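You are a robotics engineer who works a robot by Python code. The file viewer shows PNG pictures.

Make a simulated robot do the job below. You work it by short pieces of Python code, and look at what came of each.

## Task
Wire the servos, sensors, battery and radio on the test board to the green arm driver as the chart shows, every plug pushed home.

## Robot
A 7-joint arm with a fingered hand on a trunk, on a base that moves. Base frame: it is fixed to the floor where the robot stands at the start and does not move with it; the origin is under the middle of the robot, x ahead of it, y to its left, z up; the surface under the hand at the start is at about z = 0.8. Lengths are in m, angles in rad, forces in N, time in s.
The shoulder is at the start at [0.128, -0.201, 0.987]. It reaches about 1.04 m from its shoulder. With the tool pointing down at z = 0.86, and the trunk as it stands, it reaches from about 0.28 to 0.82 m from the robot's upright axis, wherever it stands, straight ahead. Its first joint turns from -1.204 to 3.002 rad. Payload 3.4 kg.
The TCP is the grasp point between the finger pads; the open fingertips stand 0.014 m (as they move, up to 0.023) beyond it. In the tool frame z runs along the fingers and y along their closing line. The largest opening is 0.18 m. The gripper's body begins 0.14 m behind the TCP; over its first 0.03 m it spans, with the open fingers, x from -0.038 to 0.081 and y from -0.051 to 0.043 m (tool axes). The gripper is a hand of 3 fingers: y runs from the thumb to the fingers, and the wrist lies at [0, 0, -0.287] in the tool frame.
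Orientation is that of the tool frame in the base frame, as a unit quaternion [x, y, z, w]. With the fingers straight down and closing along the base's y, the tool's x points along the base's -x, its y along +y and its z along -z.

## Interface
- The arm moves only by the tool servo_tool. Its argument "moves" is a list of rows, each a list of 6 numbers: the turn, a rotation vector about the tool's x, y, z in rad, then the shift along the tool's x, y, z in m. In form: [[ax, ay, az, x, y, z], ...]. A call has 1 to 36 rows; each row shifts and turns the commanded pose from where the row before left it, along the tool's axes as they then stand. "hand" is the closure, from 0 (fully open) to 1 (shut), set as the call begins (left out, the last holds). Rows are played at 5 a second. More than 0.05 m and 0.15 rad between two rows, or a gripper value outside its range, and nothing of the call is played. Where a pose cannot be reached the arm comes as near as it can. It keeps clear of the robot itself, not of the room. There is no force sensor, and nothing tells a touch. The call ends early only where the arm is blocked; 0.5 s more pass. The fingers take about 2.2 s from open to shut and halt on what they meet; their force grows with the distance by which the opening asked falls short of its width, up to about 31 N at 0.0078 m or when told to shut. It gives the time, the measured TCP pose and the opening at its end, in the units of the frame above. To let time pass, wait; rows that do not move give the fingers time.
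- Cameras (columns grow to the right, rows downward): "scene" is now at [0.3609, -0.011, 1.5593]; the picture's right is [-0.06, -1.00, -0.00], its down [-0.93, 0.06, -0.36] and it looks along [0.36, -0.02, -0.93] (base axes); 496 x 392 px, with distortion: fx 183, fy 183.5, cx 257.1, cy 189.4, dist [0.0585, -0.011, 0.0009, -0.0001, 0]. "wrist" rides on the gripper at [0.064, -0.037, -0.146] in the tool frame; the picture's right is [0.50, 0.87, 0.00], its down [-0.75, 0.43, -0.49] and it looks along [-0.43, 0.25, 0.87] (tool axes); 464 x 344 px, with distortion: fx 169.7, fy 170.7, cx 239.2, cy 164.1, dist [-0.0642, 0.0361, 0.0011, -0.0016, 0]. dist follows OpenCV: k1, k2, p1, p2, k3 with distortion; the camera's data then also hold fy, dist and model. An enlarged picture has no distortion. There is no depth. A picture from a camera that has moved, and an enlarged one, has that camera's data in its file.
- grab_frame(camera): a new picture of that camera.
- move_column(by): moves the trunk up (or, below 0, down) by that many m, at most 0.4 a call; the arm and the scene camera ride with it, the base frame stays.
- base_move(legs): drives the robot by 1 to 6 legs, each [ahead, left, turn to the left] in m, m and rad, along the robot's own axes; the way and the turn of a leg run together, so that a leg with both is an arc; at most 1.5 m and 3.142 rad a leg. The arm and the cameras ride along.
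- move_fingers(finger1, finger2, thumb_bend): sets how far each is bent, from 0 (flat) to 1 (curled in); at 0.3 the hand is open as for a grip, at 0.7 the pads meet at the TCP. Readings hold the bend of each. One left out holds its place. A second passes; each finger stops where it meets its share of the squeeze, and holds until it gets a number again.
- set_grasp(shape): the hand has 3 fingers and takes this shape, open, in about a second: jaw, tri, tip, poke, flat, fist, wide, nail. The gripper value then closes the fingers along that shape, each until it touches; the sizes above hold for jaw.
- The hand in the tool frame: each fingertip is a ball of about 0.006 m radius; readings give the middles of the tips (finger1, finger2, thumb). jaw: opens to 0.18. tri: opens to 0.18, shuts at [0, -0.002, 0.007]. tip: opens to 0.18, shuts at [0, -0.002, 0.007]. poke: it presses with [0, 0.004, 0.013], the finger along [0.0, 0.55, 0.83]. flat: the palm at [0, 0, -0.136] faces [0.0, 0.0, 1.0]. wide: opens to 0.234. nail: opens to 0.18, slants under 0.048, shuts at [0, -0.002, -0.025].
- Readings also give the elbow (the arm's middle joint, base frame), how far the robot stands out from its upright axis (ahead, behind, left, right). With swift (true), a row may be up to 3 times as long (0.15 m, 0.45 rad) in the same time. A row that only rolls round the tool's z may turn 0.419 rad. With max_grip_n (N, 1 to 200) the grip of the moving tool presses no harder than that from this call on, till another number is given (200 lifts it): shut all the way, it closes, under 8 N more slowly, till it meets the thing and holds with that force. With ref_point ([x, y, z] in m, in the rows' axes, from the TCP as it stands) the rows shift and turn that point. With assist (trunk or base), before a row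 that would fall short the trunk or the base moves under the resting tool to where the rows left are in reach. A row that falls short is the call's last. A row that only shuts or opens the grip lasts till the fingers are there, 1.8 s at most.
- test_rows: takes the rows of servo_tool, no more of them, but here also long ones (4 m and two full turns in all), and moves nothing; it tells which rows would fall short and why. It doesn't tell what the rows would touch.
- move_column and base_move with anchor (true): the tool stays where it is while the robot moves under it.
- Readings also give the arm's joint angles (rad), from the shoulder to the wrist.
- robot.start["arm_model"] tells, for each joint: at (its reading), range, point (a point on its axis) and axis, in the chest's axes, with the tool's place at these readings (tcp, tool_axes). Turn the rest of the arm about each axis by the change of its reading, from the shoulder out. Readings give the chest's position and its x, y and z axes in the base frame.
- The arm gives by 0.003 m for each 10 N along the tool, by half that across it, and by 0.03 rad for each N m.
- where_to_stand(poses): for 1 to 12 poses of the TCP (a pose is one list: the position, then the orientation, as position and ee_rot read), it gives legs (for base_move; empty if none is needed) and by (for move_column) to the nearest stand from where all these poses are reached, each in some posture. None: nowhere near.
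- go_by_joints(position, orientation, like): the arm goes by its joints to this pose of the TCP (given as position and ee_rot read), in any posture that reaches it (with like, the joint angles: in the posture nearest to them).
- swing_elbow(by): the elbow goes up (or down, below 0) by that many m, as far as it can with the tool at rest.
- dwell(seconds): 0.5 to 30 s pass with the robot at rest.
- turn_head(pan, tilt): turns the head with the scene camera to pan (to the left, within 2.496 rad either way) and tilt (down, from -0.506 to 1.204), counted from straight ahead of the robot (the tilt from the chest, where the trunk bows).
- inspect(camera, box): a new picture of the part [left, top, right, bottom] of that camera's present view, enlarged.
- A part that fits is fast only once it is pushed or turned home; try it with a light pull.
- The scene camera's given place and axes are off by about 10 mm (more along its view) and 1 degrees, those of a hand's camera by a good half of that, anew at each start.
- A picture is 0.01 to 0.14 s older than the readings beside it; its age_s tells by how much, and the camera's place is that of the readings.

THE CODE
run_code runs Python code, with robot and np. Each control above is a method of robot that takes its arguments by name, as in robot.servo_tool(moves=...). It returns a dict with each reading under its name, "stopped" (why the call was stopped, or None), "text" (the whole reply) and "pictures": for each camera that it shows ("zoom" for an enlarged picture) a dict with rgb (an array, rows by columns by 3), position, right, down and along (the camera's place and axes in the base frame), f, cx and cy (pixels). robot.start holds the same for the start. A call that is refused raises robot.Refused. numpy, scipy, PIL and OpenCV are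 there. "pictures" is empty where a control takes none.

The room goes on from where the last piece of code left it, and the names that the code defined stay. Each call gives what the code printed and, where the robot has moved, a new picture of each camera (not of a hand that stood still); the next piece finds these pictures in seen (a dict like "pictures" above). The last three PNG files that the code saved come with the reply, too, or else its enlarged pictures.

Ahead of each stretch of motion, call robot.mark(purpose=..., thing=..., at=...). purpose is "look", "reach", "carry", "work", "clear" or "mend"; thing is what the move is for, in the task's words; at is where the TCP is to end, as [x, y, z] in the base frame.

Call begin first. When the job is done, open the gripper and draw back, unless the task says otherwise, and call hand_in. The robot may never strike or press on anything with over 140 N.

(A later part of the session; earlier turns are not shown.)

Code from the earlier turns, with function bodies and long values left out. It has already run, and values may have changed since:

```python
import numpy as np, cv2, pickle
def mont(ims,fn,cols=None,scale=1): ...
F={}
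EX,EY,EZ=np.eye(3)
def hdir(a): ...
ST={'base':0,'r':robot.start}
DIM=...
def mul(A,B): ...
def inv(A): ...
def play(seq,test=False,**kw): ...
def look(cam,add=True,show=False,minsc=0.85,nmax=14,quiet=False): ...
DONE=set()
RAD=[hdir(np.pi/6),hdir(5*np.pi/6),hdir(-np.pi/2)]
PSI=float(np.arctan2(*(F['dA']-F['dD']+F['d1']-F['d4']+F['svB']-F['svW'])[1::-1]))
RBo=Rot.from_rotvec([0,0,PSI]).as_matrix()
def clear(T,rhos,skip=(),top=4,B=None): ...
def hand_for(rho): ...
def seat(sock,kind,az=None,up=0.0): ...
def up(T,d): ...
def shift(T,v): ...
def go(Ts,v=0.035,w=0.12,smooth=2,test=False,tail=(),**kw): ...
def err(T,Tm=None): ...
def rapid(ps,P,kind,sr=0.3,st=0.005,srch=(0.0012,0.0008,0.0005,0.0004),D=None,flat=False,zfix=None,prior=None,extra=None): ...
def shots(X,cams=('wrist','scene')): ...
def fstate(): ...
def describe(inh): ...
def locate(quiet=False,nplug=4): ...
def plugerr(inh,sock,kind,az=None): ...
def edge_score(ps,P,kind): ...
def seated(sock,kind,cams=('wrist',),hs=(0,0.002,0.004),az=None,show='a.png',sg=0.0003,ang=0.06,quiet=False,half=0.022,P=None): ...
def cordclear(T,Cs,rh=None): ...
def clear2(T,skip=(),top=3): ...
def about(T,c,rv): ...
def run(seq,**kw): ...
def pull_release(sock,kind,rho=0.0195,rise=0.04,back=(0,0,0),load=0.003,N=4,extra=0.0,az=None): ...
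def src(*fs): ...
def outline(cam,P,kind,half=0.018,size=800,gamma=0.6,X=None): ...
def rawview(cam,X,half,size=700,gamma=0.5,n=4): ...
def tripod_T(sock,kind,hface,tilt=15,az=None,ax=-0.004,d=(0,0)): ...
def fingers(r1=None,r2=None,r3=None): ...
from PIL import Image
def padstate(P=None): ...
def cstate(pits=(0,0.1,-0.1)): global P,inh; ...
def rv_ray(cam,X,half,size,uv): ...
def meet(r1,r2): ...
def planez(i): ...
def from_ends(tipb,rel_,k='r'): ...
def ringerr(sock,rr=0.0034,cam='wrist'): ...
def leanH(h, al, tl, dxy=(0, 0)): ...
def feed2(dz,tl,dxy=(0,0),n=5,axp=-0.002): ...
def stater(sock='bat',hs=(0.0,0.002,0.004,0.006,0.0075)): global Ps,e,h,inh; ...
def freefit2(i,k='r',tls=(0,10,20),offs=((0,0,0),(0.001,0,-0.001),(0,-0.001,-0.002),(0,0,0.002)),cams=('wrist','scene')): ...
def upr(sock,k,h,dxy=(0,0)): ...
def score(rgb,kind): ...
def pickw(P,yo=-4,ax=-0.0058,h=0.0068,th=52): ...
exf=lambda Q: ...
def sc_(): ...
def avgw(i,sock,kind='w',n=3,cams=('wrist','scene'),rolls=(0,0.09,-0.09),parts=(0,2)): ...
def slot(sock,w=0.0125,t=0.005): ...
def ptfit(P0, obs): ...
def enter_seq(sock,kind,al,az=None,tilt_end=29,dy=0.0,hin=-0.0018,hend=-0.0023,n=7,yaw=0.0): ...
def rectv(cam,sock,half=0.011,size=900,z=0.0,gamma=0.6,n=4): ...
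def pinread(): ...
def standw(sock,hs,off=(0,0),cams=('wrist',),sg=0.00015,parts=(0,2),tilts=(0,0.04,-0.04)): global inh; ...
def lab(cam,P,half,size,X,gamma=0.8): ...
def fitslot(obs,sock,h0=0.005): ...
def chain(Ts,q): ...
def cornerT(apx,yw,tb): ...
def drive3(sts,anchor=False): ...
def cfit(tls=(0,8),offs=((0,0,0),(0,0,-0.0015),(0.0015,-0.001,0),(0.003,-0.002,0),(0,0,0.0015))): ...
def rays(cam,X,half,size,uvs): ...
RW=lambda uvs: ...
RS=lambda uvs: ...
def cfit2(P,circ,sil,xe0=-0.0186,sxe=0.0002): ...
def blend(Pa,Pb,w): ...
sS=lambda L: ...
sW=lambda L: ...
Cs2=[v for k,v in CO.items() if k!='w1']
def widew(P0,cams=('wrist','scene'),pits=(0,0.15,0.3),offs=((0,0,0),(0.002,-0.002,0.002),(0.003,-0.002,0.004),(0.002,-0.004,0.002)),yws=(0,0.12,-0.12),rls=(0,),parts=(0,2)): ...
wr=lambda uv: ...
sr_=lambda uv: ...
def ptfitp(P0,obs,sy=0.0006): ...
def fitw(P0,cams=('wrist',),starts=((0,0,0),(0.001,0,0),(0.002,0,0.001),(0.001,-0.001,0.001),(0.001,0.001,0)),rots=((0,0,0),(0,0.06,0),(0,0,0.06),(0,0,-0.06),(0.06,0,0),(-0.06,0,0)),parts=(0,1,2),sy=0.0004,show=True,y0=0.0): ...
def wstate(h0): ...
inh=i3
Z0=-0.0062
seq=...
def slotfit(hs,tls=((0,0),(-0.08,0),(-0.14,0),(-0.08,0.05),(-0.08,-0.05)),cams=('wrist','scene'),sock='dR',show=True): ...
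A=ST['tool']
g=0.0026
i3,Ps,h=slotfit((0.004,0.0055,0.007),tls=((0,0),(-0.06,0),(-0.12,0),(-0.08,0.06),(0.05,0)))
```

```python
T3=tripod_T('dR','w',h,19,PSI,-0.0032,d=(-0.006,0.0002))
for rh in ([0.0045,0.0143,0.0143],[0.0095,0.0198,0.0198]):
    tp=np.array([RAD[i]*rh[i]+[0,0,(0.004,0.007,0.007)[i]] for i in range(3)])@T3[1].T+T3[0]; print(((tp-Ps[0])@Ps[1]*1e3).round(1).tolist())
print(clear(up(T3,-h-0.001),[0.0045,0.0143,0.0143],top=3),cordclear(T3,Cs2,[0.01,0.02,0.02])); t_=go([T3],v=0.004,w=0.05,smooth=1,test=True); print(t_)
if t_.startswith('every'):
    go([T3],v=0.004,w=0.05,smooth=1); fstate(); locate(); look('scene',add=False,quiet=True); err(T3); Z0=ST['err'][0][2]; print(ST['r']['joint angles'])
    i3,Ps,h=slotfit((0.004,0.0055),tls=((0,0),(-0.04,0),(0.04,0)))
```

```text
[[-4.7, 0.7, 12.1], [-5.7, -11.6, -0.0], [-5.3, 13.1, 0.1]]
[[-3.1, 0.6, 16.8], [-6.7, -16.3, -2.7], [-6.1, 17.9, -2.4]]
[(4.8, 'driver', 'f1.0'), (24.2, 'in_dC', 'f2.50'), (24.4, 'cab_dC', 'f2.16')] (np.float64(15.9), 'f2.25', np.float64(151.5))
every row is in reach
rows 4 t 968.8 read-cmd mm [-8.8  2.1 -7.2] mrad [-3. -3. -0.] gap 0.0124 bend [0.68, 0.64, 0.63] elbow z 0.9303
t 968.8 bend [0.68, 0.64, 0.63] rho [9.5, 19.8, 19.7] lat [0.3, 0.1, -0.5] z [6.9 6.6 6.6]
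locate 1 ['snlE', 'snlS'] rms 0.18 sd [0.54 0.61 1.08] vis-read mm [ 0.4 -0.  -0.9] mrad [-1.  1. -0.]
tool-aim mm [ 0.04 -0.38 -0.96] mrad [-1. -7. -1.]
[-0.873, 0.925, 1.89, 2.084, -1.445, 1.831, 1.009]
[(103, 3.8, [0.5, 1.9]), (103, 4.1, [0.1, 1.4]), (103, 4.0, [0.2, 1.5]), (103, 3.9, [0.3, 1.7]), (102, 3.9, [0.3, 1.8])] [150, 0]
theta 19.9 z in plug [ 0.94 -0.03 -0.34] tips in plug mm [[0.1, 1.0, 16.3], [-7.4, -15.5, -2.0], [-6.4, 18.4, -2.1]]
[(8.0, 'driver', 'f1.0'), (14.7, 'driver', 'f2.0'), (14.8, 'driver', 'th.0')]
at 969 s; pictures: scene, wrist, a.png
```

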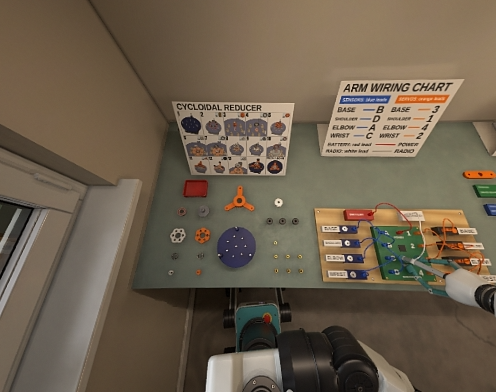

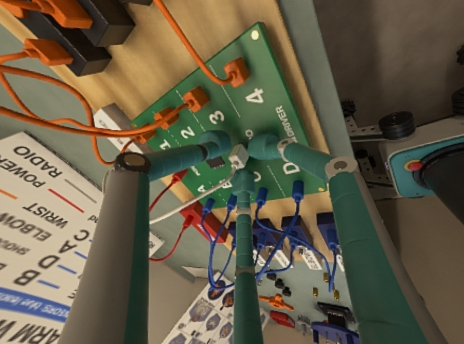

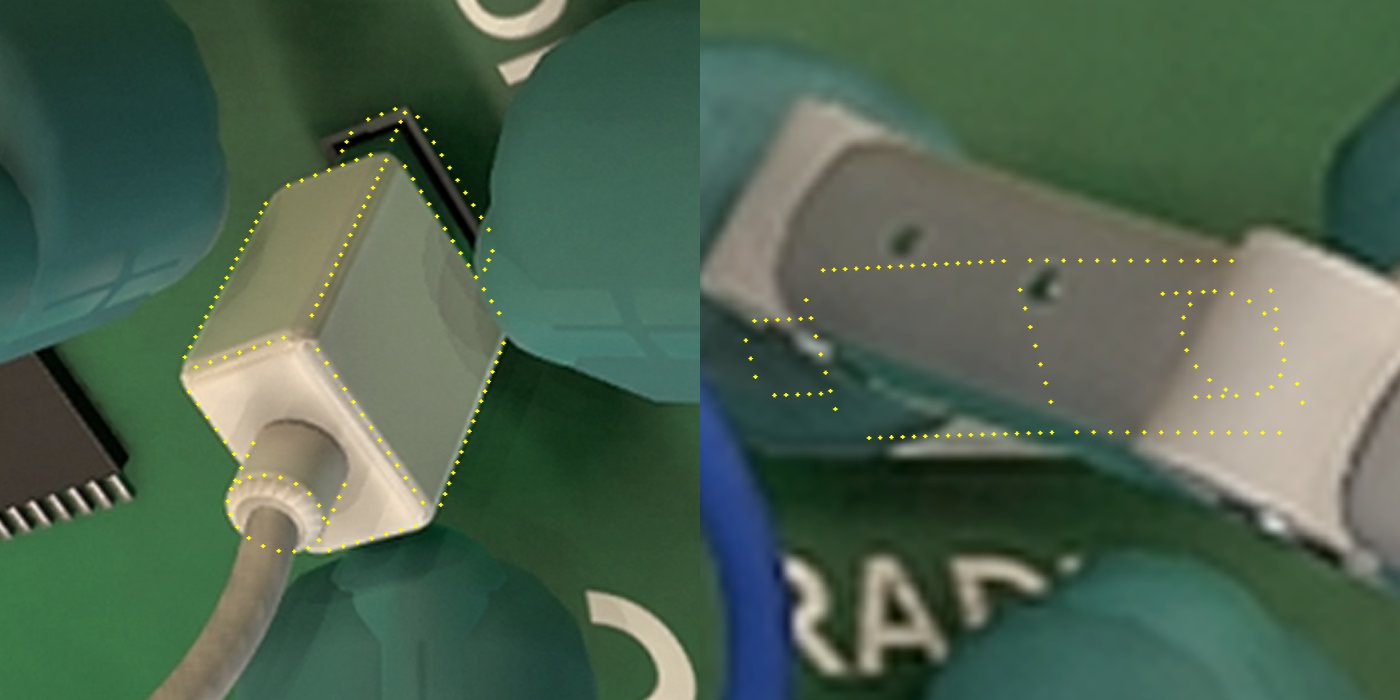

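```python
A=shift(T3,RBo@np.array([0.0,0.0007,0.0005])); h=0.0047
run([A],hand=hand_for(0.0083),max_grip_n=16); fstate(); Z0=min(ST['err'][0][2],-0.006)
dz=h+0.0005+0.0036; n=7; run([up(A,-z) for z in np.arange(1,n+1)*dz/n]); fstate(); print('arm gives',round((ST['err'][0][2]-Z0)*1e3,1)); locate(); look('scene',add=False,quiet=True)
i3,Ps,h=slotfit((-0.0005,0.001,0.0025,0.004),tls=((0,0),(-0.05,0),(0.05,0)))
```

```text
rows 1 t 970.2 read-cmd mm [-8.5  1.2 -7.5] mrad [-6.  2. -5.] gap 0.0165 bend [0.72, 0.67, 0.65] elbow z 0.9321
t 970.2 bend [0.72, 0.67, 0.65] rho [0.5, 13.5, 13.4] lat [0.4, -0.3, 0.5] z [5.  6.  5.8]
rows 7 t 971.9 read-cmd mm [-11.    2.6  -1.1] mrad [-8. -5. -4.] gap 0.0165 bend [0.72, 0.67, 0.65] elbow z 0.9288
t 971.9 bend [0.72, 0.67, 0.65] rho [-1.0, 13.9, 13.4] lat [0.5, 1.6, 0.5] z [4.7 6.2 5.8]
arm gives 6.4
locate 1 ['snlE', 'snlS'] rms 0.12 sd [0.54 0.62 1.05] vis-read mm [ 0.7  0.4 -2. ] mrad [2. 0. 1.]
[(44, 2.1, [1.6, 4.4]), (41, 2.4, [1.9, 3.7]), (40, 2.1, [2.3, 4.9]), (38, 1.6, [5.7, 1.8]), (35, 2.6, [1.5, 2.4])] [52, 15]
theta 21.1 z in plug [ 0.93 -0.06 -0.35] tips in plug mm [[-5.0, -0.9, 9.1], [-6.9, -11.5, 1.6], [-4.9, 11.5, 4.0]]
[(11.3, 'driver', 'f1.0'), (11.8, 'driver', 'f2.0'), (12.2, 'driver', 'th.0')]
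at 972 s; pictures: scene, wrist, a.png
```

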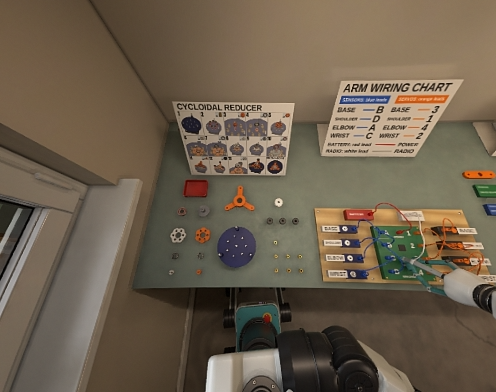

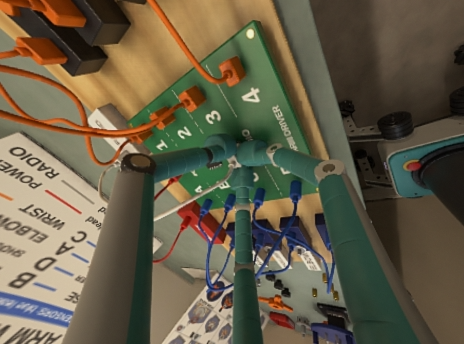

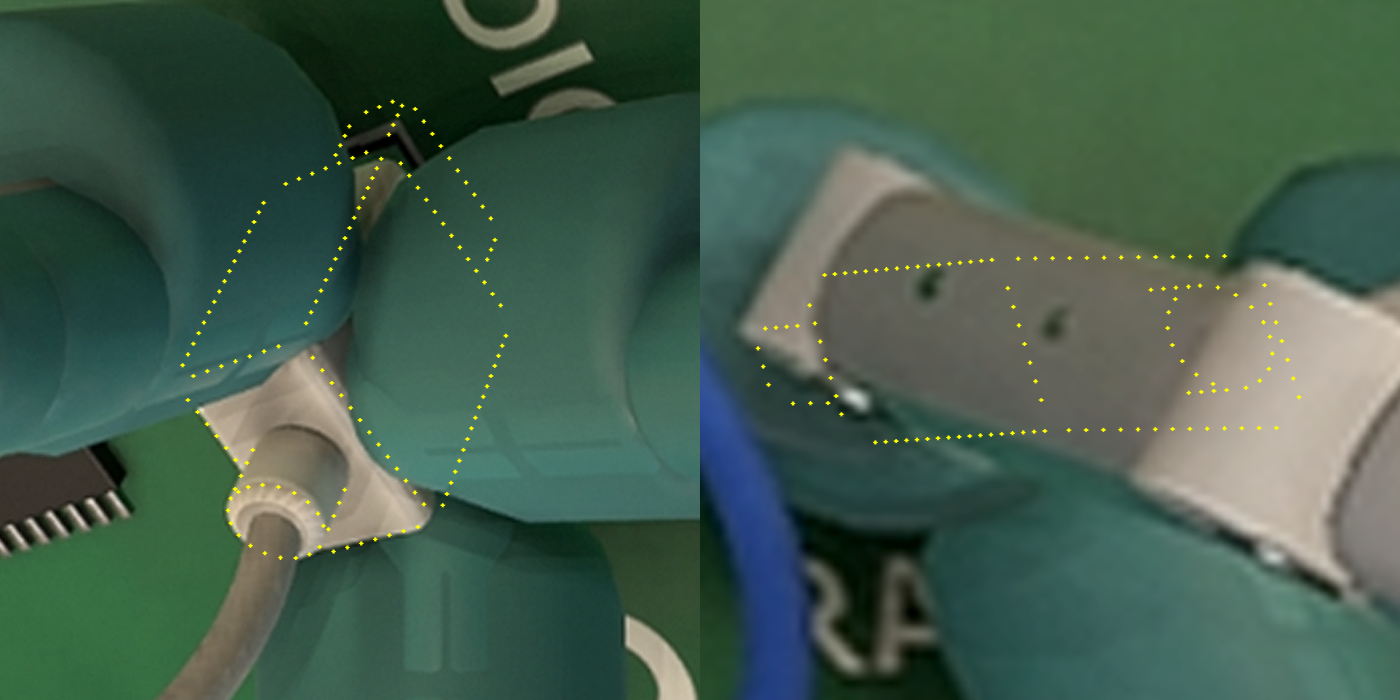

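```python
C=ST['cmd']; z0=ST['err'][0][2]; D=RBo@np.array([-0.0009,-0.0013,0])
play([shift(C,D*0.6),shift(C,D-EZ*0.0005),shift(C,D-EZ*0.0015)]); fstate(); print('arm gives',round((ST['err'][0][2]-Z0)*1e3,1),'moved',round((0.0015-(ST['err'][0][2]-z0))*1e3,1)); locate(); look('scene',add=False,quiet=True)
i3,Ps,h=slotfit((-0.0005,0.001,0.0025),tls=((0,0),(-0.05,0),(0.05,0),(0,0.05)),cams=('wrist',)); Image.fromarray(rectv('wrist','dR',size=700,gamma=0.6)).save('b.png')
```

```text
rows 3 t 972.7 read-cmd mm [-10.7   3.5  -0.1] mrad [-6. -6. -2.] gap 0.0166 bend [0.72, 0.67, 0.65] elbow z 0.9277
t 972.7 bend [0.72, 0.67, 0.65] rho [-1.0, 13.9, 13.4] lat [-0.3, 1.6, 0.5] z [2.9 6.2 5.8]
arm gives 7.4 moved 0.5
locate 1 ['snlE', 'snlS'] rms 0.13 sd [0.54 0.62 1.08] vis-read mm [ 0.7  0.3 -2.2] mrad [ 1. -0.  1.]
[(34, 4.2, [-1.8, -0.5]), (32, 2.6, [1.3, 1.5]), (32, 2.6, [1.3, 1.5]), (32, 2.7, [1.1, 1.4]), (32, 2.7, [1.1, 1.3])] [50]
theta 17.4 z in plug [ 0.95  0.01 -0.3 ] tips in plug mm [[-4.2, -1.2, 8.1], [-3.2, -12.7, 0.1], [-3.2, 10.4, 2.2]]
[(11.1, 'driver', 'f2.0'), (11.4, 'driver', 'th.0'), (12.3, 'driver', 'f1.0')]
ray per mm up [0.62 0.46]
at 973 s; pictures: scene, wrist, a.png, b.png
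```

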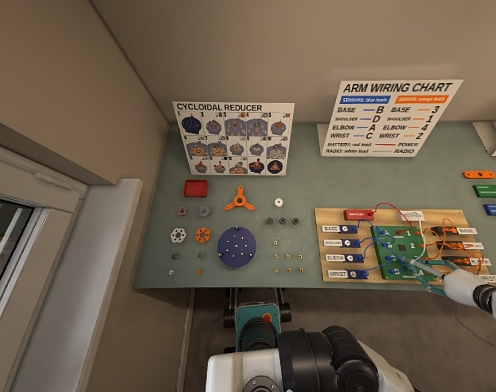

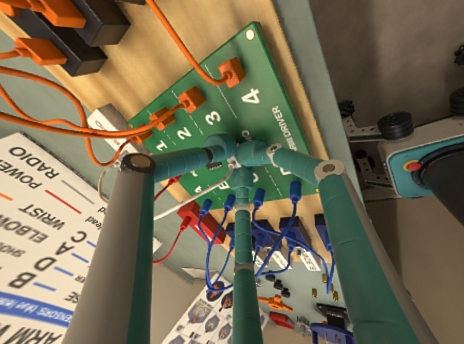

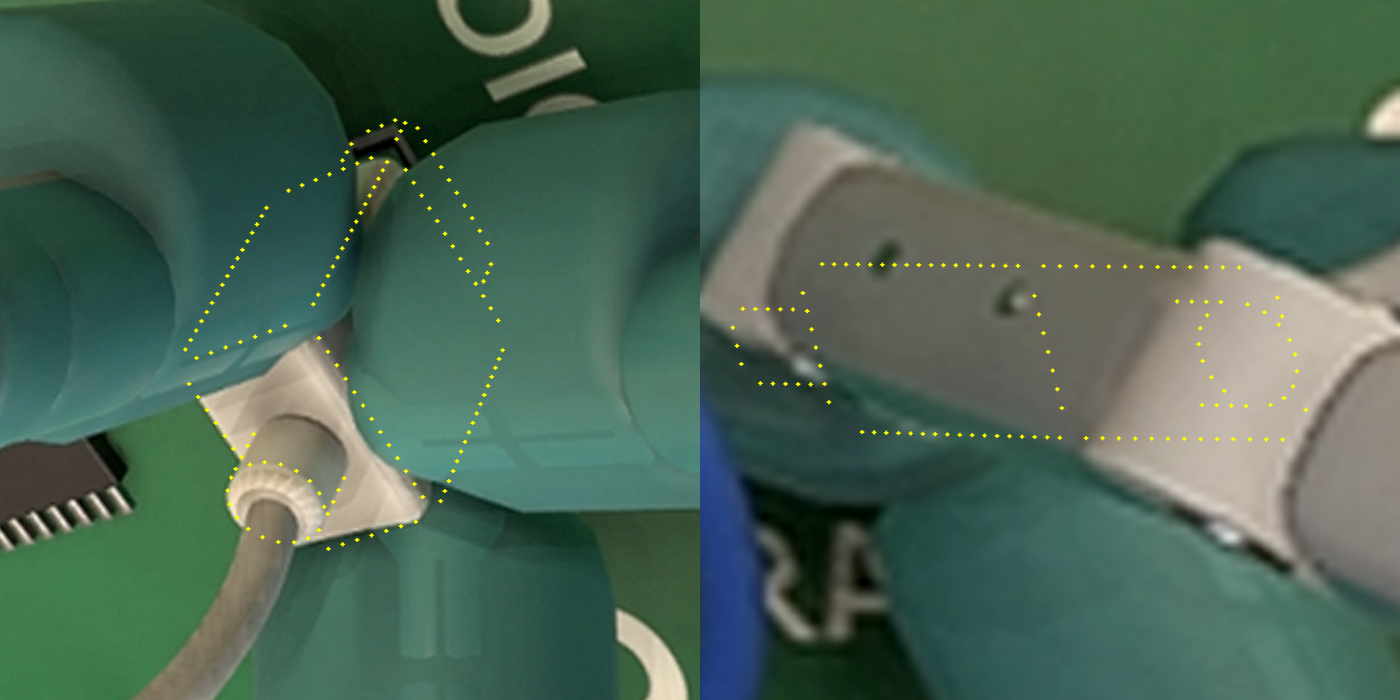

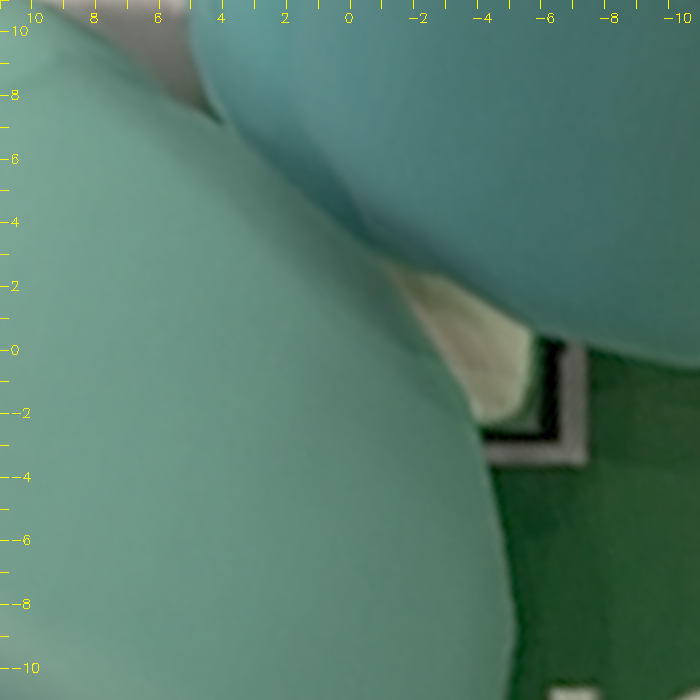

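```python
C=ST['cmd']; z0=ST['err'][0][2]
play([shift(C,RBo@np.array(v)*1e-3) for v in ((-0.2,0.7,0),(-0.5,1.4,-0.3),(-0.8,2.0,-0.7),(-1.0,2.0,-1.2))],max_grip_n=18); fstate(); print('arm gives',round((ST['err'][0][2]-Z0)*1e3,1),'moved',round((0.0012-(ST['err'][0][2]-z0))*1e3,1)); locate(); look('scene',add=False,quiet=True)
mont([rawview('wrist',F['dR']+[0,0,0.012],0.022,700,gamma=0.9,n=2),rectv('wrist','dR',size=700,gamma=0.6)],'a.png')
```

```text
rows 4 t 974.0 read-cmd mm [-9.3  1.7 -1.7] mrad [-7. -7. -4.] gap 0.0165 bend [0.72, 0.67, 0.65] elbow z 0.9268
t 974.0 bend [0.72, 0.67, 0.65] rho [-1.0, 13.9, 13.4] lat [-0.3, 1.6, 0.5] z [2.9 6.2 5.8]
arm gives 5.8 moved 2.8
locate 1 ['snlE', 'snlS'] rms 0.22 sd [0.54 0.61 1.06] vis-read mm [ 0.2  0.6 -1.2] mrad [0. 1. 2.]
ray per mm up [0.63 0.45]
at 974 s; pictures: scene, wrist, a.png
```

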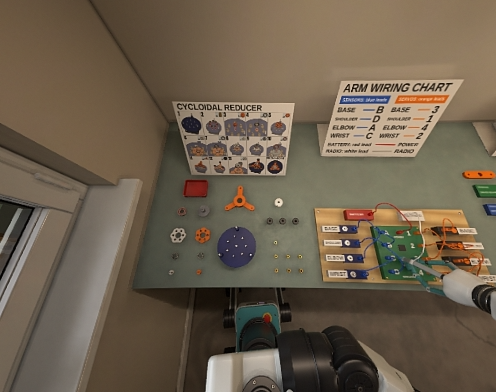

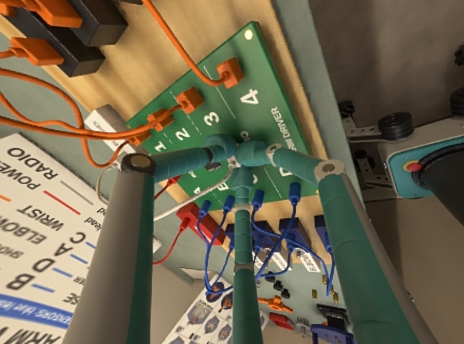

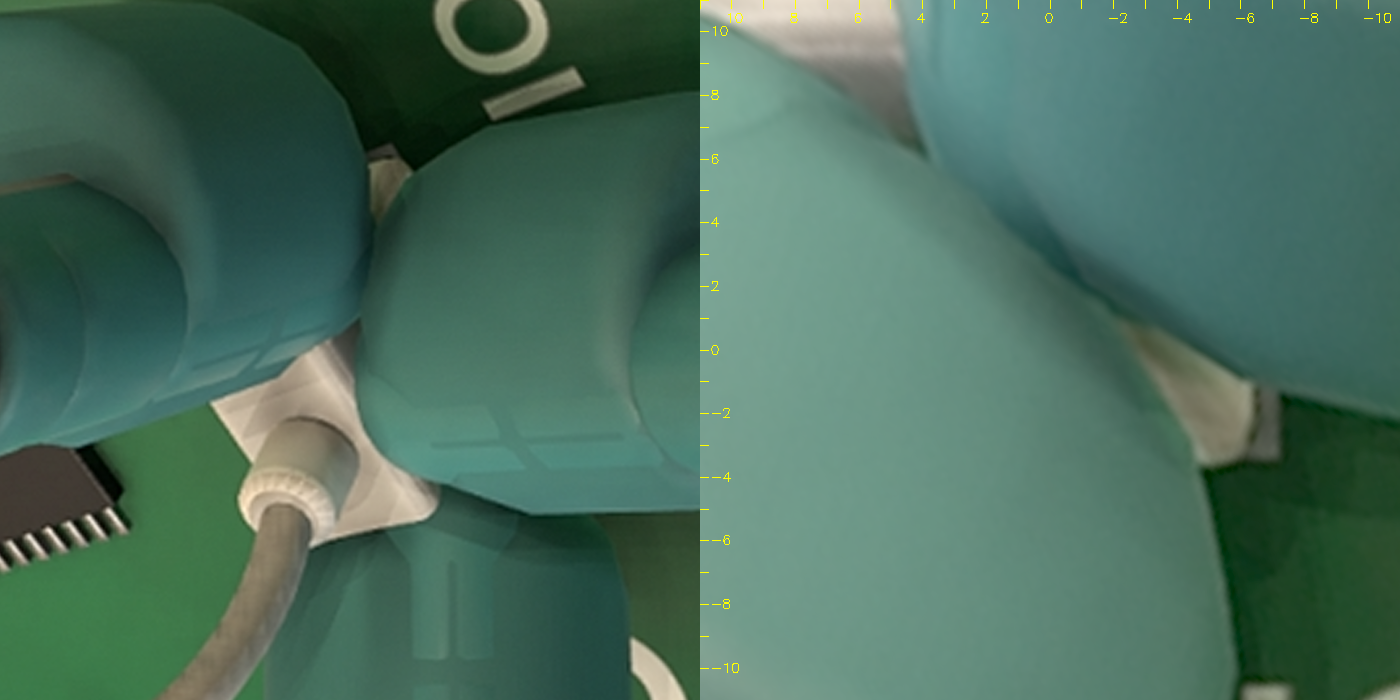

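```python
C=ST['cmd']; z0=ST['err'][0][2]
play([shift(C,RBo@np.array(v)*1e-3) for v in ((-0.2,0.1,-1.0),(-0.3,0.2,-2.0),(-0.3,0.2,-3.0))]); fstate(); print('arm gives',round((ST['err'][0][2]-Z0)*1e3,1),'moved',round((0.003-(ST['err'][0][2]-z0))*1e3,1)); locate(); look('scene',add=False,quiet=True)
mont([rawview('wrist',F['dR']+[0,0,0.012],0.022,700,gamma=0.9,n=2),rectv('wrist','dR',size=700,gamma=0.6)],'a.png')
```

```text
rows 3 t 975.2 read-cmd mm [-9.1  0.8 -1.1] mrad [-9. -8. -5.] gap 0.0175 bend [0.73, 0.68, 0.65] elbow z 0.9281
t 975.2 bend [0.73, 0.68, 0.65] rho [-2.7, 12.1, 15.3] lat [-1.7, 1.8, 0.4] z [2.9 5.5 6.9]
arm gives 6.4 moved 2.4
locate 1 ['snlE', 'snlS'] rms 0.22 sd [0.53 0.61 1.05] vis-read mm [-0.1  2.  -1. ] mrad [ 2. -0.  1.]
ray per mm up [0.64 0.46]
at 975 s; pictures: scene, wrist, a.png
```

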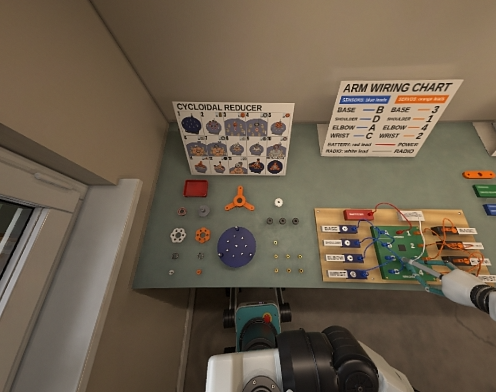

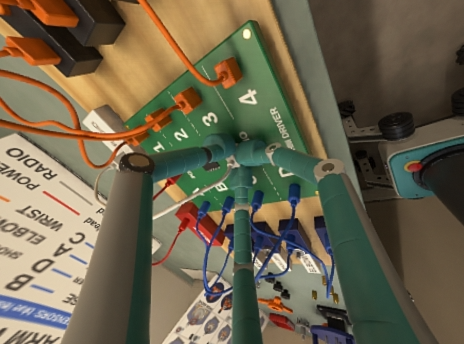

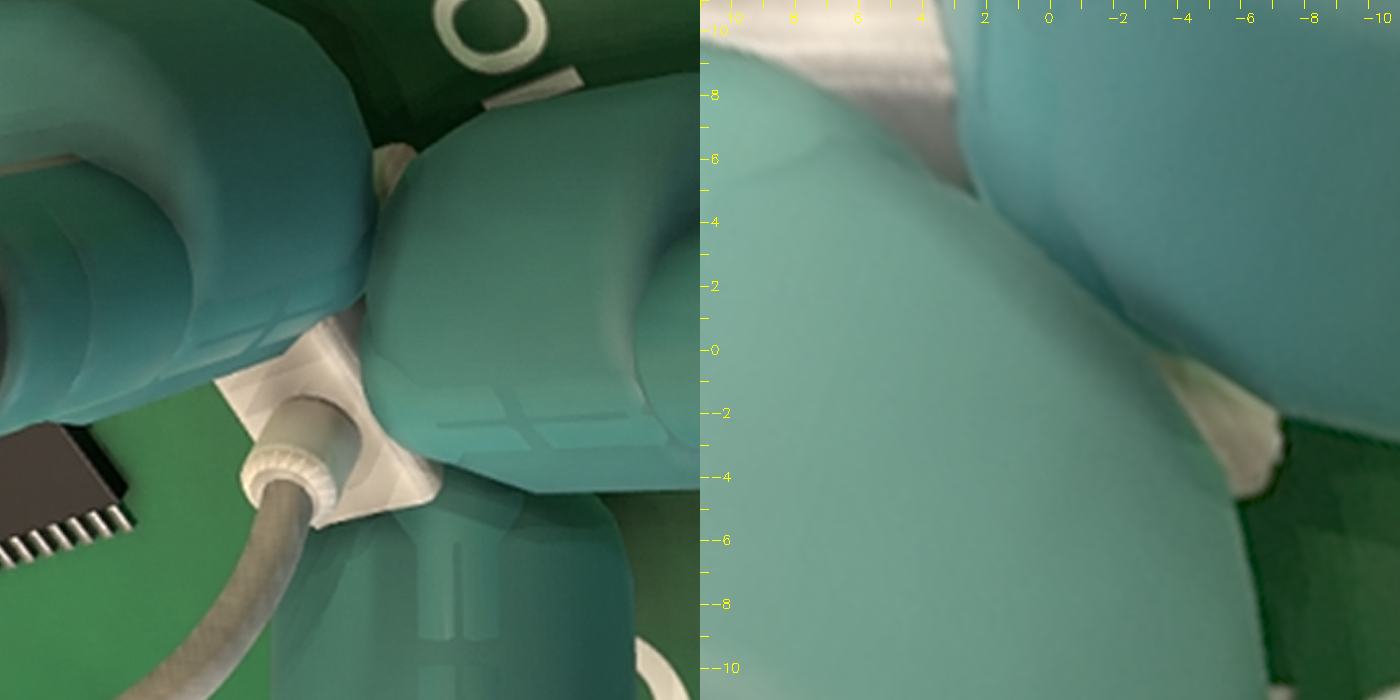

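```python
C=ST['cmd']; z0=ST['err'][0][2]
play([shift(C,RBo@np.array(v)*1e-3) for v in ((0,-0.3,-0.8),(0,-0.6,-1.6))]); fstate(); print('arm gives',round((ST['err'][0][2]-Z0)*1e3,1),'moved',round((0.0016-(ST['err'][0][2]-z0))*1e3,1)); locate(); look('scene',add=False,quiet=True)
mont([rawview('wrist',F['dR']+[0,0,0.012],0.022,700,gamma=0.9,n=2),rectv('wrist','dR',size=700,gamma=0.6)],'a.png')
```

```text
rows 2 t 976.3 read-cmd mm [-10.    2.4   0.8] mrad [ -8. -10.  -5.] gap 0.018 bend [0.73, 0.68, 0.65] elbow z 0.9281
t 976.3 bend [0.73, 0.68, 0.65] rho [-2.7, 12.4, 15.3] lat [-1.7, 2.4, 0.4] z [2.9 5.1 6.9]
arm gives 8.3 moved -0.3
locate 1 ['snlE', 'snlS'] rms 0.24 sd [0.53 0.61 1.06] vis-read mm [ 0.5  0.8 -2.2] mrad [2. 1. 2.]
ray per mm up [0.65 0.46]
at 976 s; pictures: scene, wrist, a.png
```

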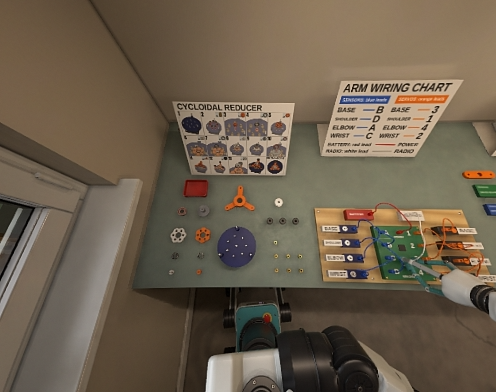

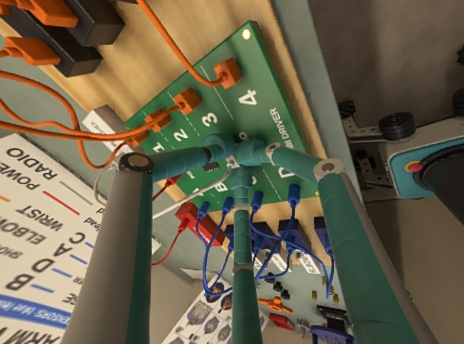

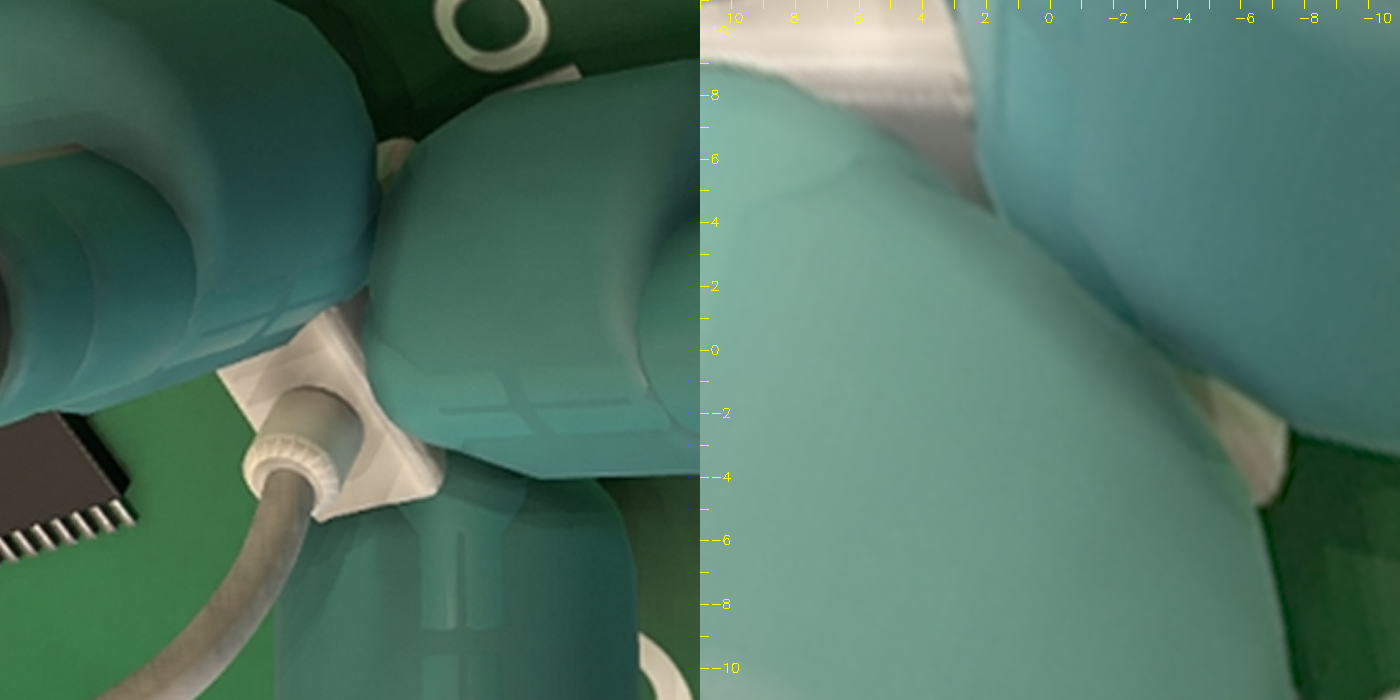

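```python
Ps,h=pull_release('dR','w',rho=0.0205,rise=0.05,back=-hdir(PSI)*0.012,load=0.0072)
mont([outline('wrist',seat('dR','w'),'w',0.022,700,gamma=0.9),outline('scene',seat('dR','w'),'w',0.022,700,gamma=0.9)],'a.png'); print(ST['r']['joint angles'],ST['r']['elbow'],ST['tool'][0],sorted(DONE))
```

```text
rows 4 t 977.7 read-cmd mm [-7.6  1.4 -6.8] mrad [-8.  1. -2.] gap 0.0157 bend [0.72, 0.67, 0.65] elbow z 0.9288
t 977.7 bend [0.72, 0.67, 0.65] rho [1.7, 14.0, 15.4] lat [-1.2, 1.3, -0.8] z [4.9 6.8 6.8]
rows 7 t 980.9 read-cmd mm [-9.  2. -6.] mrad [-8.  1. -2.] gap 0.0322 bend [0.63, 0.64, 0.63] elbow z 0.9429
locate 2 ['snlE', 'batT'] rms 0.26 sd [0.38 0.45 0.65] vis-read mm [-0.3  1.1 -1.1] mrad [4. 0. 0.]
dR seated: face h mm -1.24 off [0.76 0.54] tilt/yaw [ 0.5 -1.7 -1.7] [180] scores [(132, np.float64(-1.2)), (132, np.float64(-1.2)), (131, np.float64(-1.2))]
dR seated: face h mm 0.09 off [0.14 0.11] tilt/yaw [ 0.6 -1.9 -1.8] [179, 83] scores [(193, np.float64(0.1)), (193, np.float64(0.1)), (191, np.float64(0.1))]
[-0.885, 0.984, 2.033, 2.04, -1.386, 1.962, 1.042] [-0.0197, -0.0713, 0.9429] [ 0.3334 -0.0027  0.9034] ['bat', 'd1', 'd2', 'd3', 'd4', 'dA', 'dB', 'dC', 'dD', 'dP', 'dR', 'rad', 'snB', 'snE', 'snS', 'snW', 'svB', 'svE', 'svS', 'svW']
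at 981 s; pictures: scene, wrist, a.png
```

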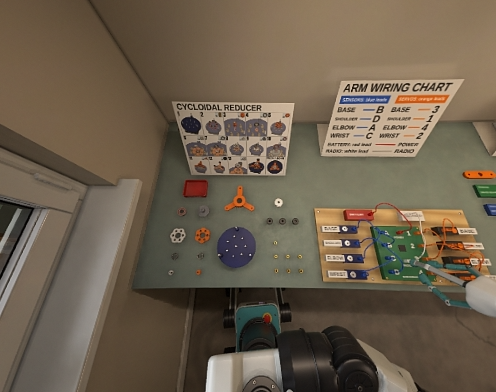

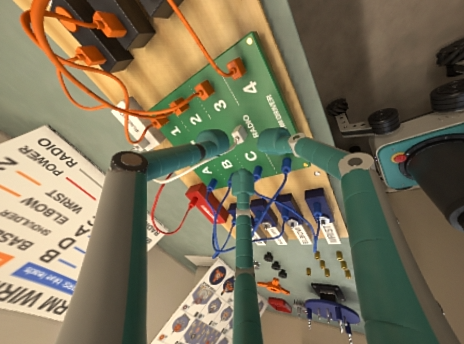

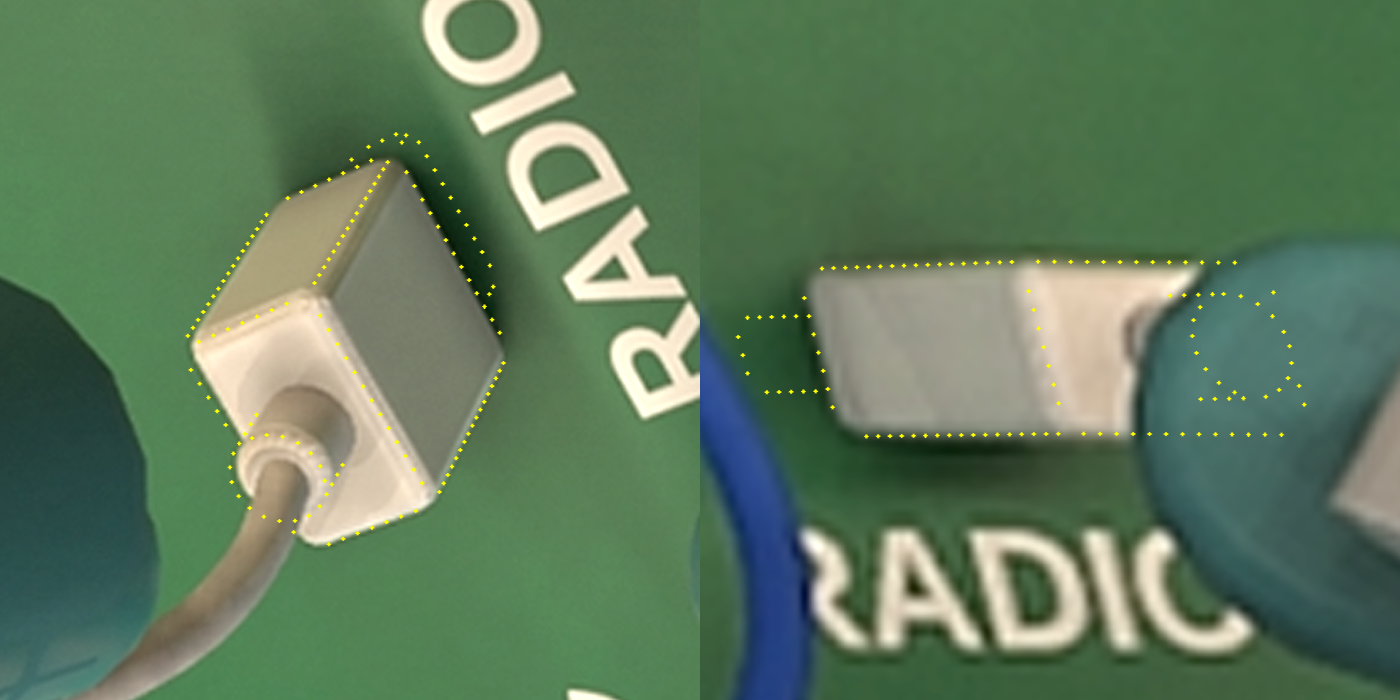

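```python
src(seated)
KIND={**{s:'o' for s in ('d1','d2','d3','d4','svB','svS','svE','svW')},**{s:'b' for s in ('dA','dB','dC','dD','snB','snS','snE','snW')},'bat':'r','dP':'r','rad':'w','dR':'w'}
RES={}
def survey(socks,tag):
    for s in socks:
        ST['redred']=0.27 if s=='bat' else None; ST['parts']=(0,2)
        try: Ps,h=seated(s,KIND[s],cams=('wrist','scene'),hs=(0,0.0012,0.003),show=None); RES[(s,tag)]=(Ps,h)
        except Exception as e: print(s,'not seen',type(e).__name__,str(e)[:60])
    ST['redred']=None
survey(['d1','d2','d3','d4','svS','svE','svB','dA','dB','dC','dD','snB','snS','snE','snW','bat','dP'],'a')
```

```text
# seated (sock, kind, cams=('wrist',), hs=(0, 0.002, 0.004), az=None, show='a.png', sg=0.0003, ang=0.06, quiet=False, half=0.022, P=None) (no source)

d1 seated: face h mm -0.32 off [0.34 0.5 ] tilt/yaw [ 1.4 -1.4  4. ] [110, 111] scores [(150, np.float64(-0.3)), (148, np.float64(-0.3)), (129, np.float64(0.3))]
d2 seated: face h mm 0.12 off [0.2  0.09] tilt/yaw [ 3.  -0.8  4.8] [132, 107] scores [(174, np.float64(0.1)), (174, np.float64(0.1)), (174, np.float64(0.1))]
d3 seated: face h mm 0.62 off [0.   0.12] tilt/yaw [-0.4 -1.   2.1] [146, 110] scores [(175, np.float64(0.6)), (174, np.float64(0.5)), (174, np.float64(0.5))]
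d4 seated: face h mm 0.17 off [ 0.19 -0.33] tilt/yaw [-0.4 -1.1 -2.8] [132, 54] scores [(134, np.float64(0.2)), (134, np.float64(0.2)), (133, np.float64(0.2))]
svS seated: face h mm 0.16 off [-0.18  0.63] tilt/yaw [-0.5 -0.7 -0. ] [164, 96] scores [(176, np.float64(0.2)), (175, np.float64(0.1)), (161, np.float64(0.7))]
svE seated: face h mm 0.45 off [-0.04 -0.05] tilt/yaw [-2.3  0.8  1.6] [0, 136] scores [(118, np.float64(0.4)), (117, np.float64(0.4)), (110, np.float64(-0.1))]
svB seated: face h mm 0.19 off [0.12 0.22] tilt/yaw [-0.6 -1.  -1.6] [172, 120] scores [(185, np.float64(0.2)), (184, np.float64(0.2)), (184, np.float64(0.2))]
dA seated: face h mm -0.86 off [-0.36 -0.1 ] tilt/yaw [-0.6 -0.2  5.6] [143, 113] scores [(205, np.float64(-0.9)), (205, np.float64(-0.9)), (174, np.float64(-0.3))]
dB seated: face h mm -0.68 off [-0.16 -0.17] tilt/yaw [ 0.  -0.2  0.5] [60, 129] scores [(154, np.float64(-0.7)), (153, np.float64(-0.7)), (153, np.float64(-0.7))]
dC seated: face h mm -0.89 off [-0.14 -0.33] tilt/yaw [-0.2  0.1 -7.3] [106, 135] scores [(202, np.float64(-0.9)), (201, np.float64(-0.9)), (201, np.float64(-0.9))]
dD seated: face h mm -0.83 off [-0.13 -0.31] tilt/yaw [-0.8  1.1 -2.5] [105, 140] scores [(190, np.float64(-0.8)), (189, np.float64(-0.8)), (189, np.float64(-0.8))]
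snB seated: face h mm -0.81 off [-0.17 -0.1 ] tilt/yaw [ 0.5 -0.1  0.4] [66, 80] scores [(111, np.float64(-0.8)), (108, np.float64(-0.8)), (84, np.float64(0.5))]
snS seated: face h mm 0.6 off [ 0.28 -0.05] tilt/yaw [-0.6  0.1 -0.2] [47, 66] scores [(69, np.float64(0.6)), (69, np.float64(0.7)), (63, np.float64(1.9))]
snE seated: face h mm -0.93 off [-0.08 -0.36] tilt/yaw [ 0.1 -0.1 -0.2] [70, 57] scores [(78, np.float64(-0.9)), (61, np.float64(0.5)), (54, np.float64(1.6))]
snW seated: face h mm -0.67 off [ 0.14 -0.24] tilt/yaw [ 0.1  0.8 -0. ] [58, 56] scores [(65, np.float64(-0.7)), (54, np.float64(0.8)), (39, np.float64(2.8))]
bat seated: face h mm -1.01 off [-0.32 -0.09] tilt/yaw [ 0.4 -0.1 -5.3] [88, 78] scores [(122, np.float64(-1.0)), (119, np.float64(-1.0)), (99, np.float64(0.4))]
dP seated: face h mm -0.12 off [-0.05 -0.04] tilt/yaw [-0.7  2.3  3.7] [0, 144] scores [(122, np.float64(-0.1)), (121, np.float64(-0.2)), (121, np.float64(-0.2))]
at 981 s; pictures: 13062_zoom.png, 13063_zoom.png, 13064_zoom.png
```

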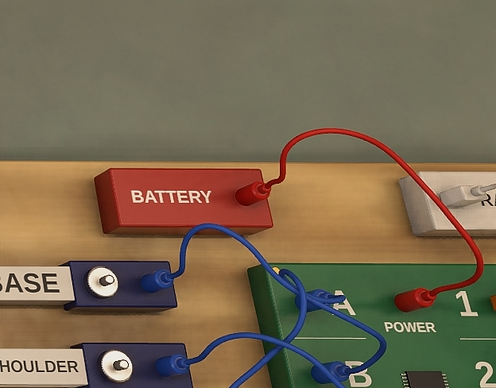

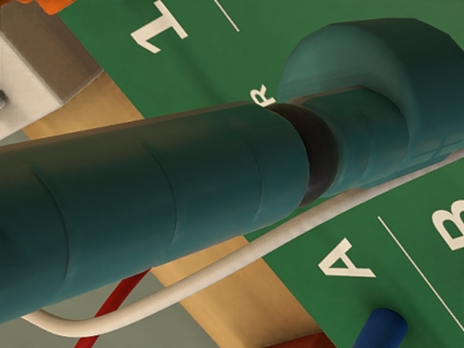

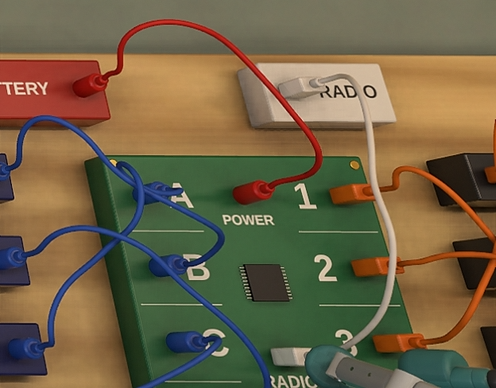

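```python
ims=[]
for cam in ('wrist','scene'):
    for s in ('d2','d3','d4','snS'):
        ims.append(outline(cam,RES[(s,'a')][0],KIND[s],0.019,450,gamma=0.7))
mont(ims,'a.png',cols=4)
for k in range(3): survey(['d2','d3','d4','snS','snE'],'b%d'%k)
```

```text
d2 seated: face h mm 0.11 off [0.22 0.08] tilt/yaw [ 3.  -0.8  4.8] [132, 107] scores [(174, np.float64(0.1)), (174, np.float64(0.1)), (174, np.float64(0.1))]
d3 seated: face h mm 0.62 off [0.   0.11] tilt/yaw [-0.4 -1.   2.1] [146, 110] scores [(177, np.float64(0.6)), (177, np.float64(0.6)), (174, np.float64(0.5))]
d4 seated: face h mm 0.19 off [ 0.18 -0.31] tilt/yaw [-0.4 -1.1 -2.8] [132, 54] scores [(132, np.float64(0.2)), (132, np.float64(0.2)), (132, np.float64(0.2))]
snS seated: face h mm 0.73 off [ 0.28 -0.04] tilt/yaw [-0.7  0.1 -0.3] [47, 68] scores [(69, np.float64(0.7)), (67, np.float64(0.6)), (58, np.float64(2.4))]
snE seated: face h mm -0.94 off [-0.07 -0.34] tilt/yaw [ 0.1 -0.2 -0.2] [70, 56] scores [(78, np.float64(-0.9)), (60, np.float64(0.5)), (55, np.float64(1.6))]
d2 seated: face h mm 0.13 off [0.2  0.08] tilt/yaw [ 3.  -0.7  4.9] [131, 106] scores [(173, np.float64(0.1)), (173, np.float64(0.1)), (173, np.float64(0.1))]
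d3 seated: face h mm 0.63 off [-0.01  0.12] tilt/yaw [-0.4 -1.   2.1] [146, 111] scores [(177, np.float64(0.6)), (175, np.float64(0.5)), (174, np.float64(0.5))]
d4 seated: face h mm 0.17 off [ 0.19 -0.32] tilt/yaw [-0.4 -1.1 -2.8] [132, 54] scores [(134, np.float64(0.2)), (134, np.float64(0.2)), (134, np.float64(0.2))]
snS seated: face h mm 0.62 off [ 0.23 -0.04] tilt/yaw [-0.6  0.3 -0.2] [48, 64] scores [(68, np.float64(0.6)), (66, np.float64(0.7)), (55, np.float64(2.1))]
snE seated: face h mm -0.93 off [-0.04 -0.34] tilt/yaw [ 0.1 -0.2 -0.2] [69, 58] scores [(78, np.float64(-0.9)), (61, np.float64(0.5)), (54, np.float64(1.7))]
d2 seated: face h mm 0.12 off [0.2  0.09] tilt/yaw [ 3.  -0.8  4.8] [132, 107] scores [(174, np.float64(0.1)), (174, np.float64(0.1)), (174, np.float64(0.1))]
d3 seated: face h mm 0.62 off [0.   0.11] tilt/yaw [-0.4 -1.   2.2] [146, 111] scores [(178, np.float64(0.6)), (177, np.float64(0.6)), (175, np.float64(0.5))]
d4 seated: face h mm 0.16 off [ 0.19 -0.32] tilt/yaw [-0.4 -1.1 -2.8] [132, 54] scores [(133, np.float64(0.2)), (133, np.float64(0.2)), (132, np.float64(0.2))]
snS seated: face h mm 0.68 off [ 0.23 -0.06] tilt/yaw [-0.8  0.3 -0.4] [47, 60] scores [(68, np.float64(0.7)), (61, np.float64(0.6)), (55, np.float64(2.2))]
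snE seated: face h mm -0.93 off [-0.07 -0.35] tilt/yaw [ 0.1 -0.1 -0.2] [70, 58] scores [(78, np.float64(-0.9)), (59, np.float64(0.3)), (53, np.float64(1.7))]
at 981 s; pictures: a.png
```

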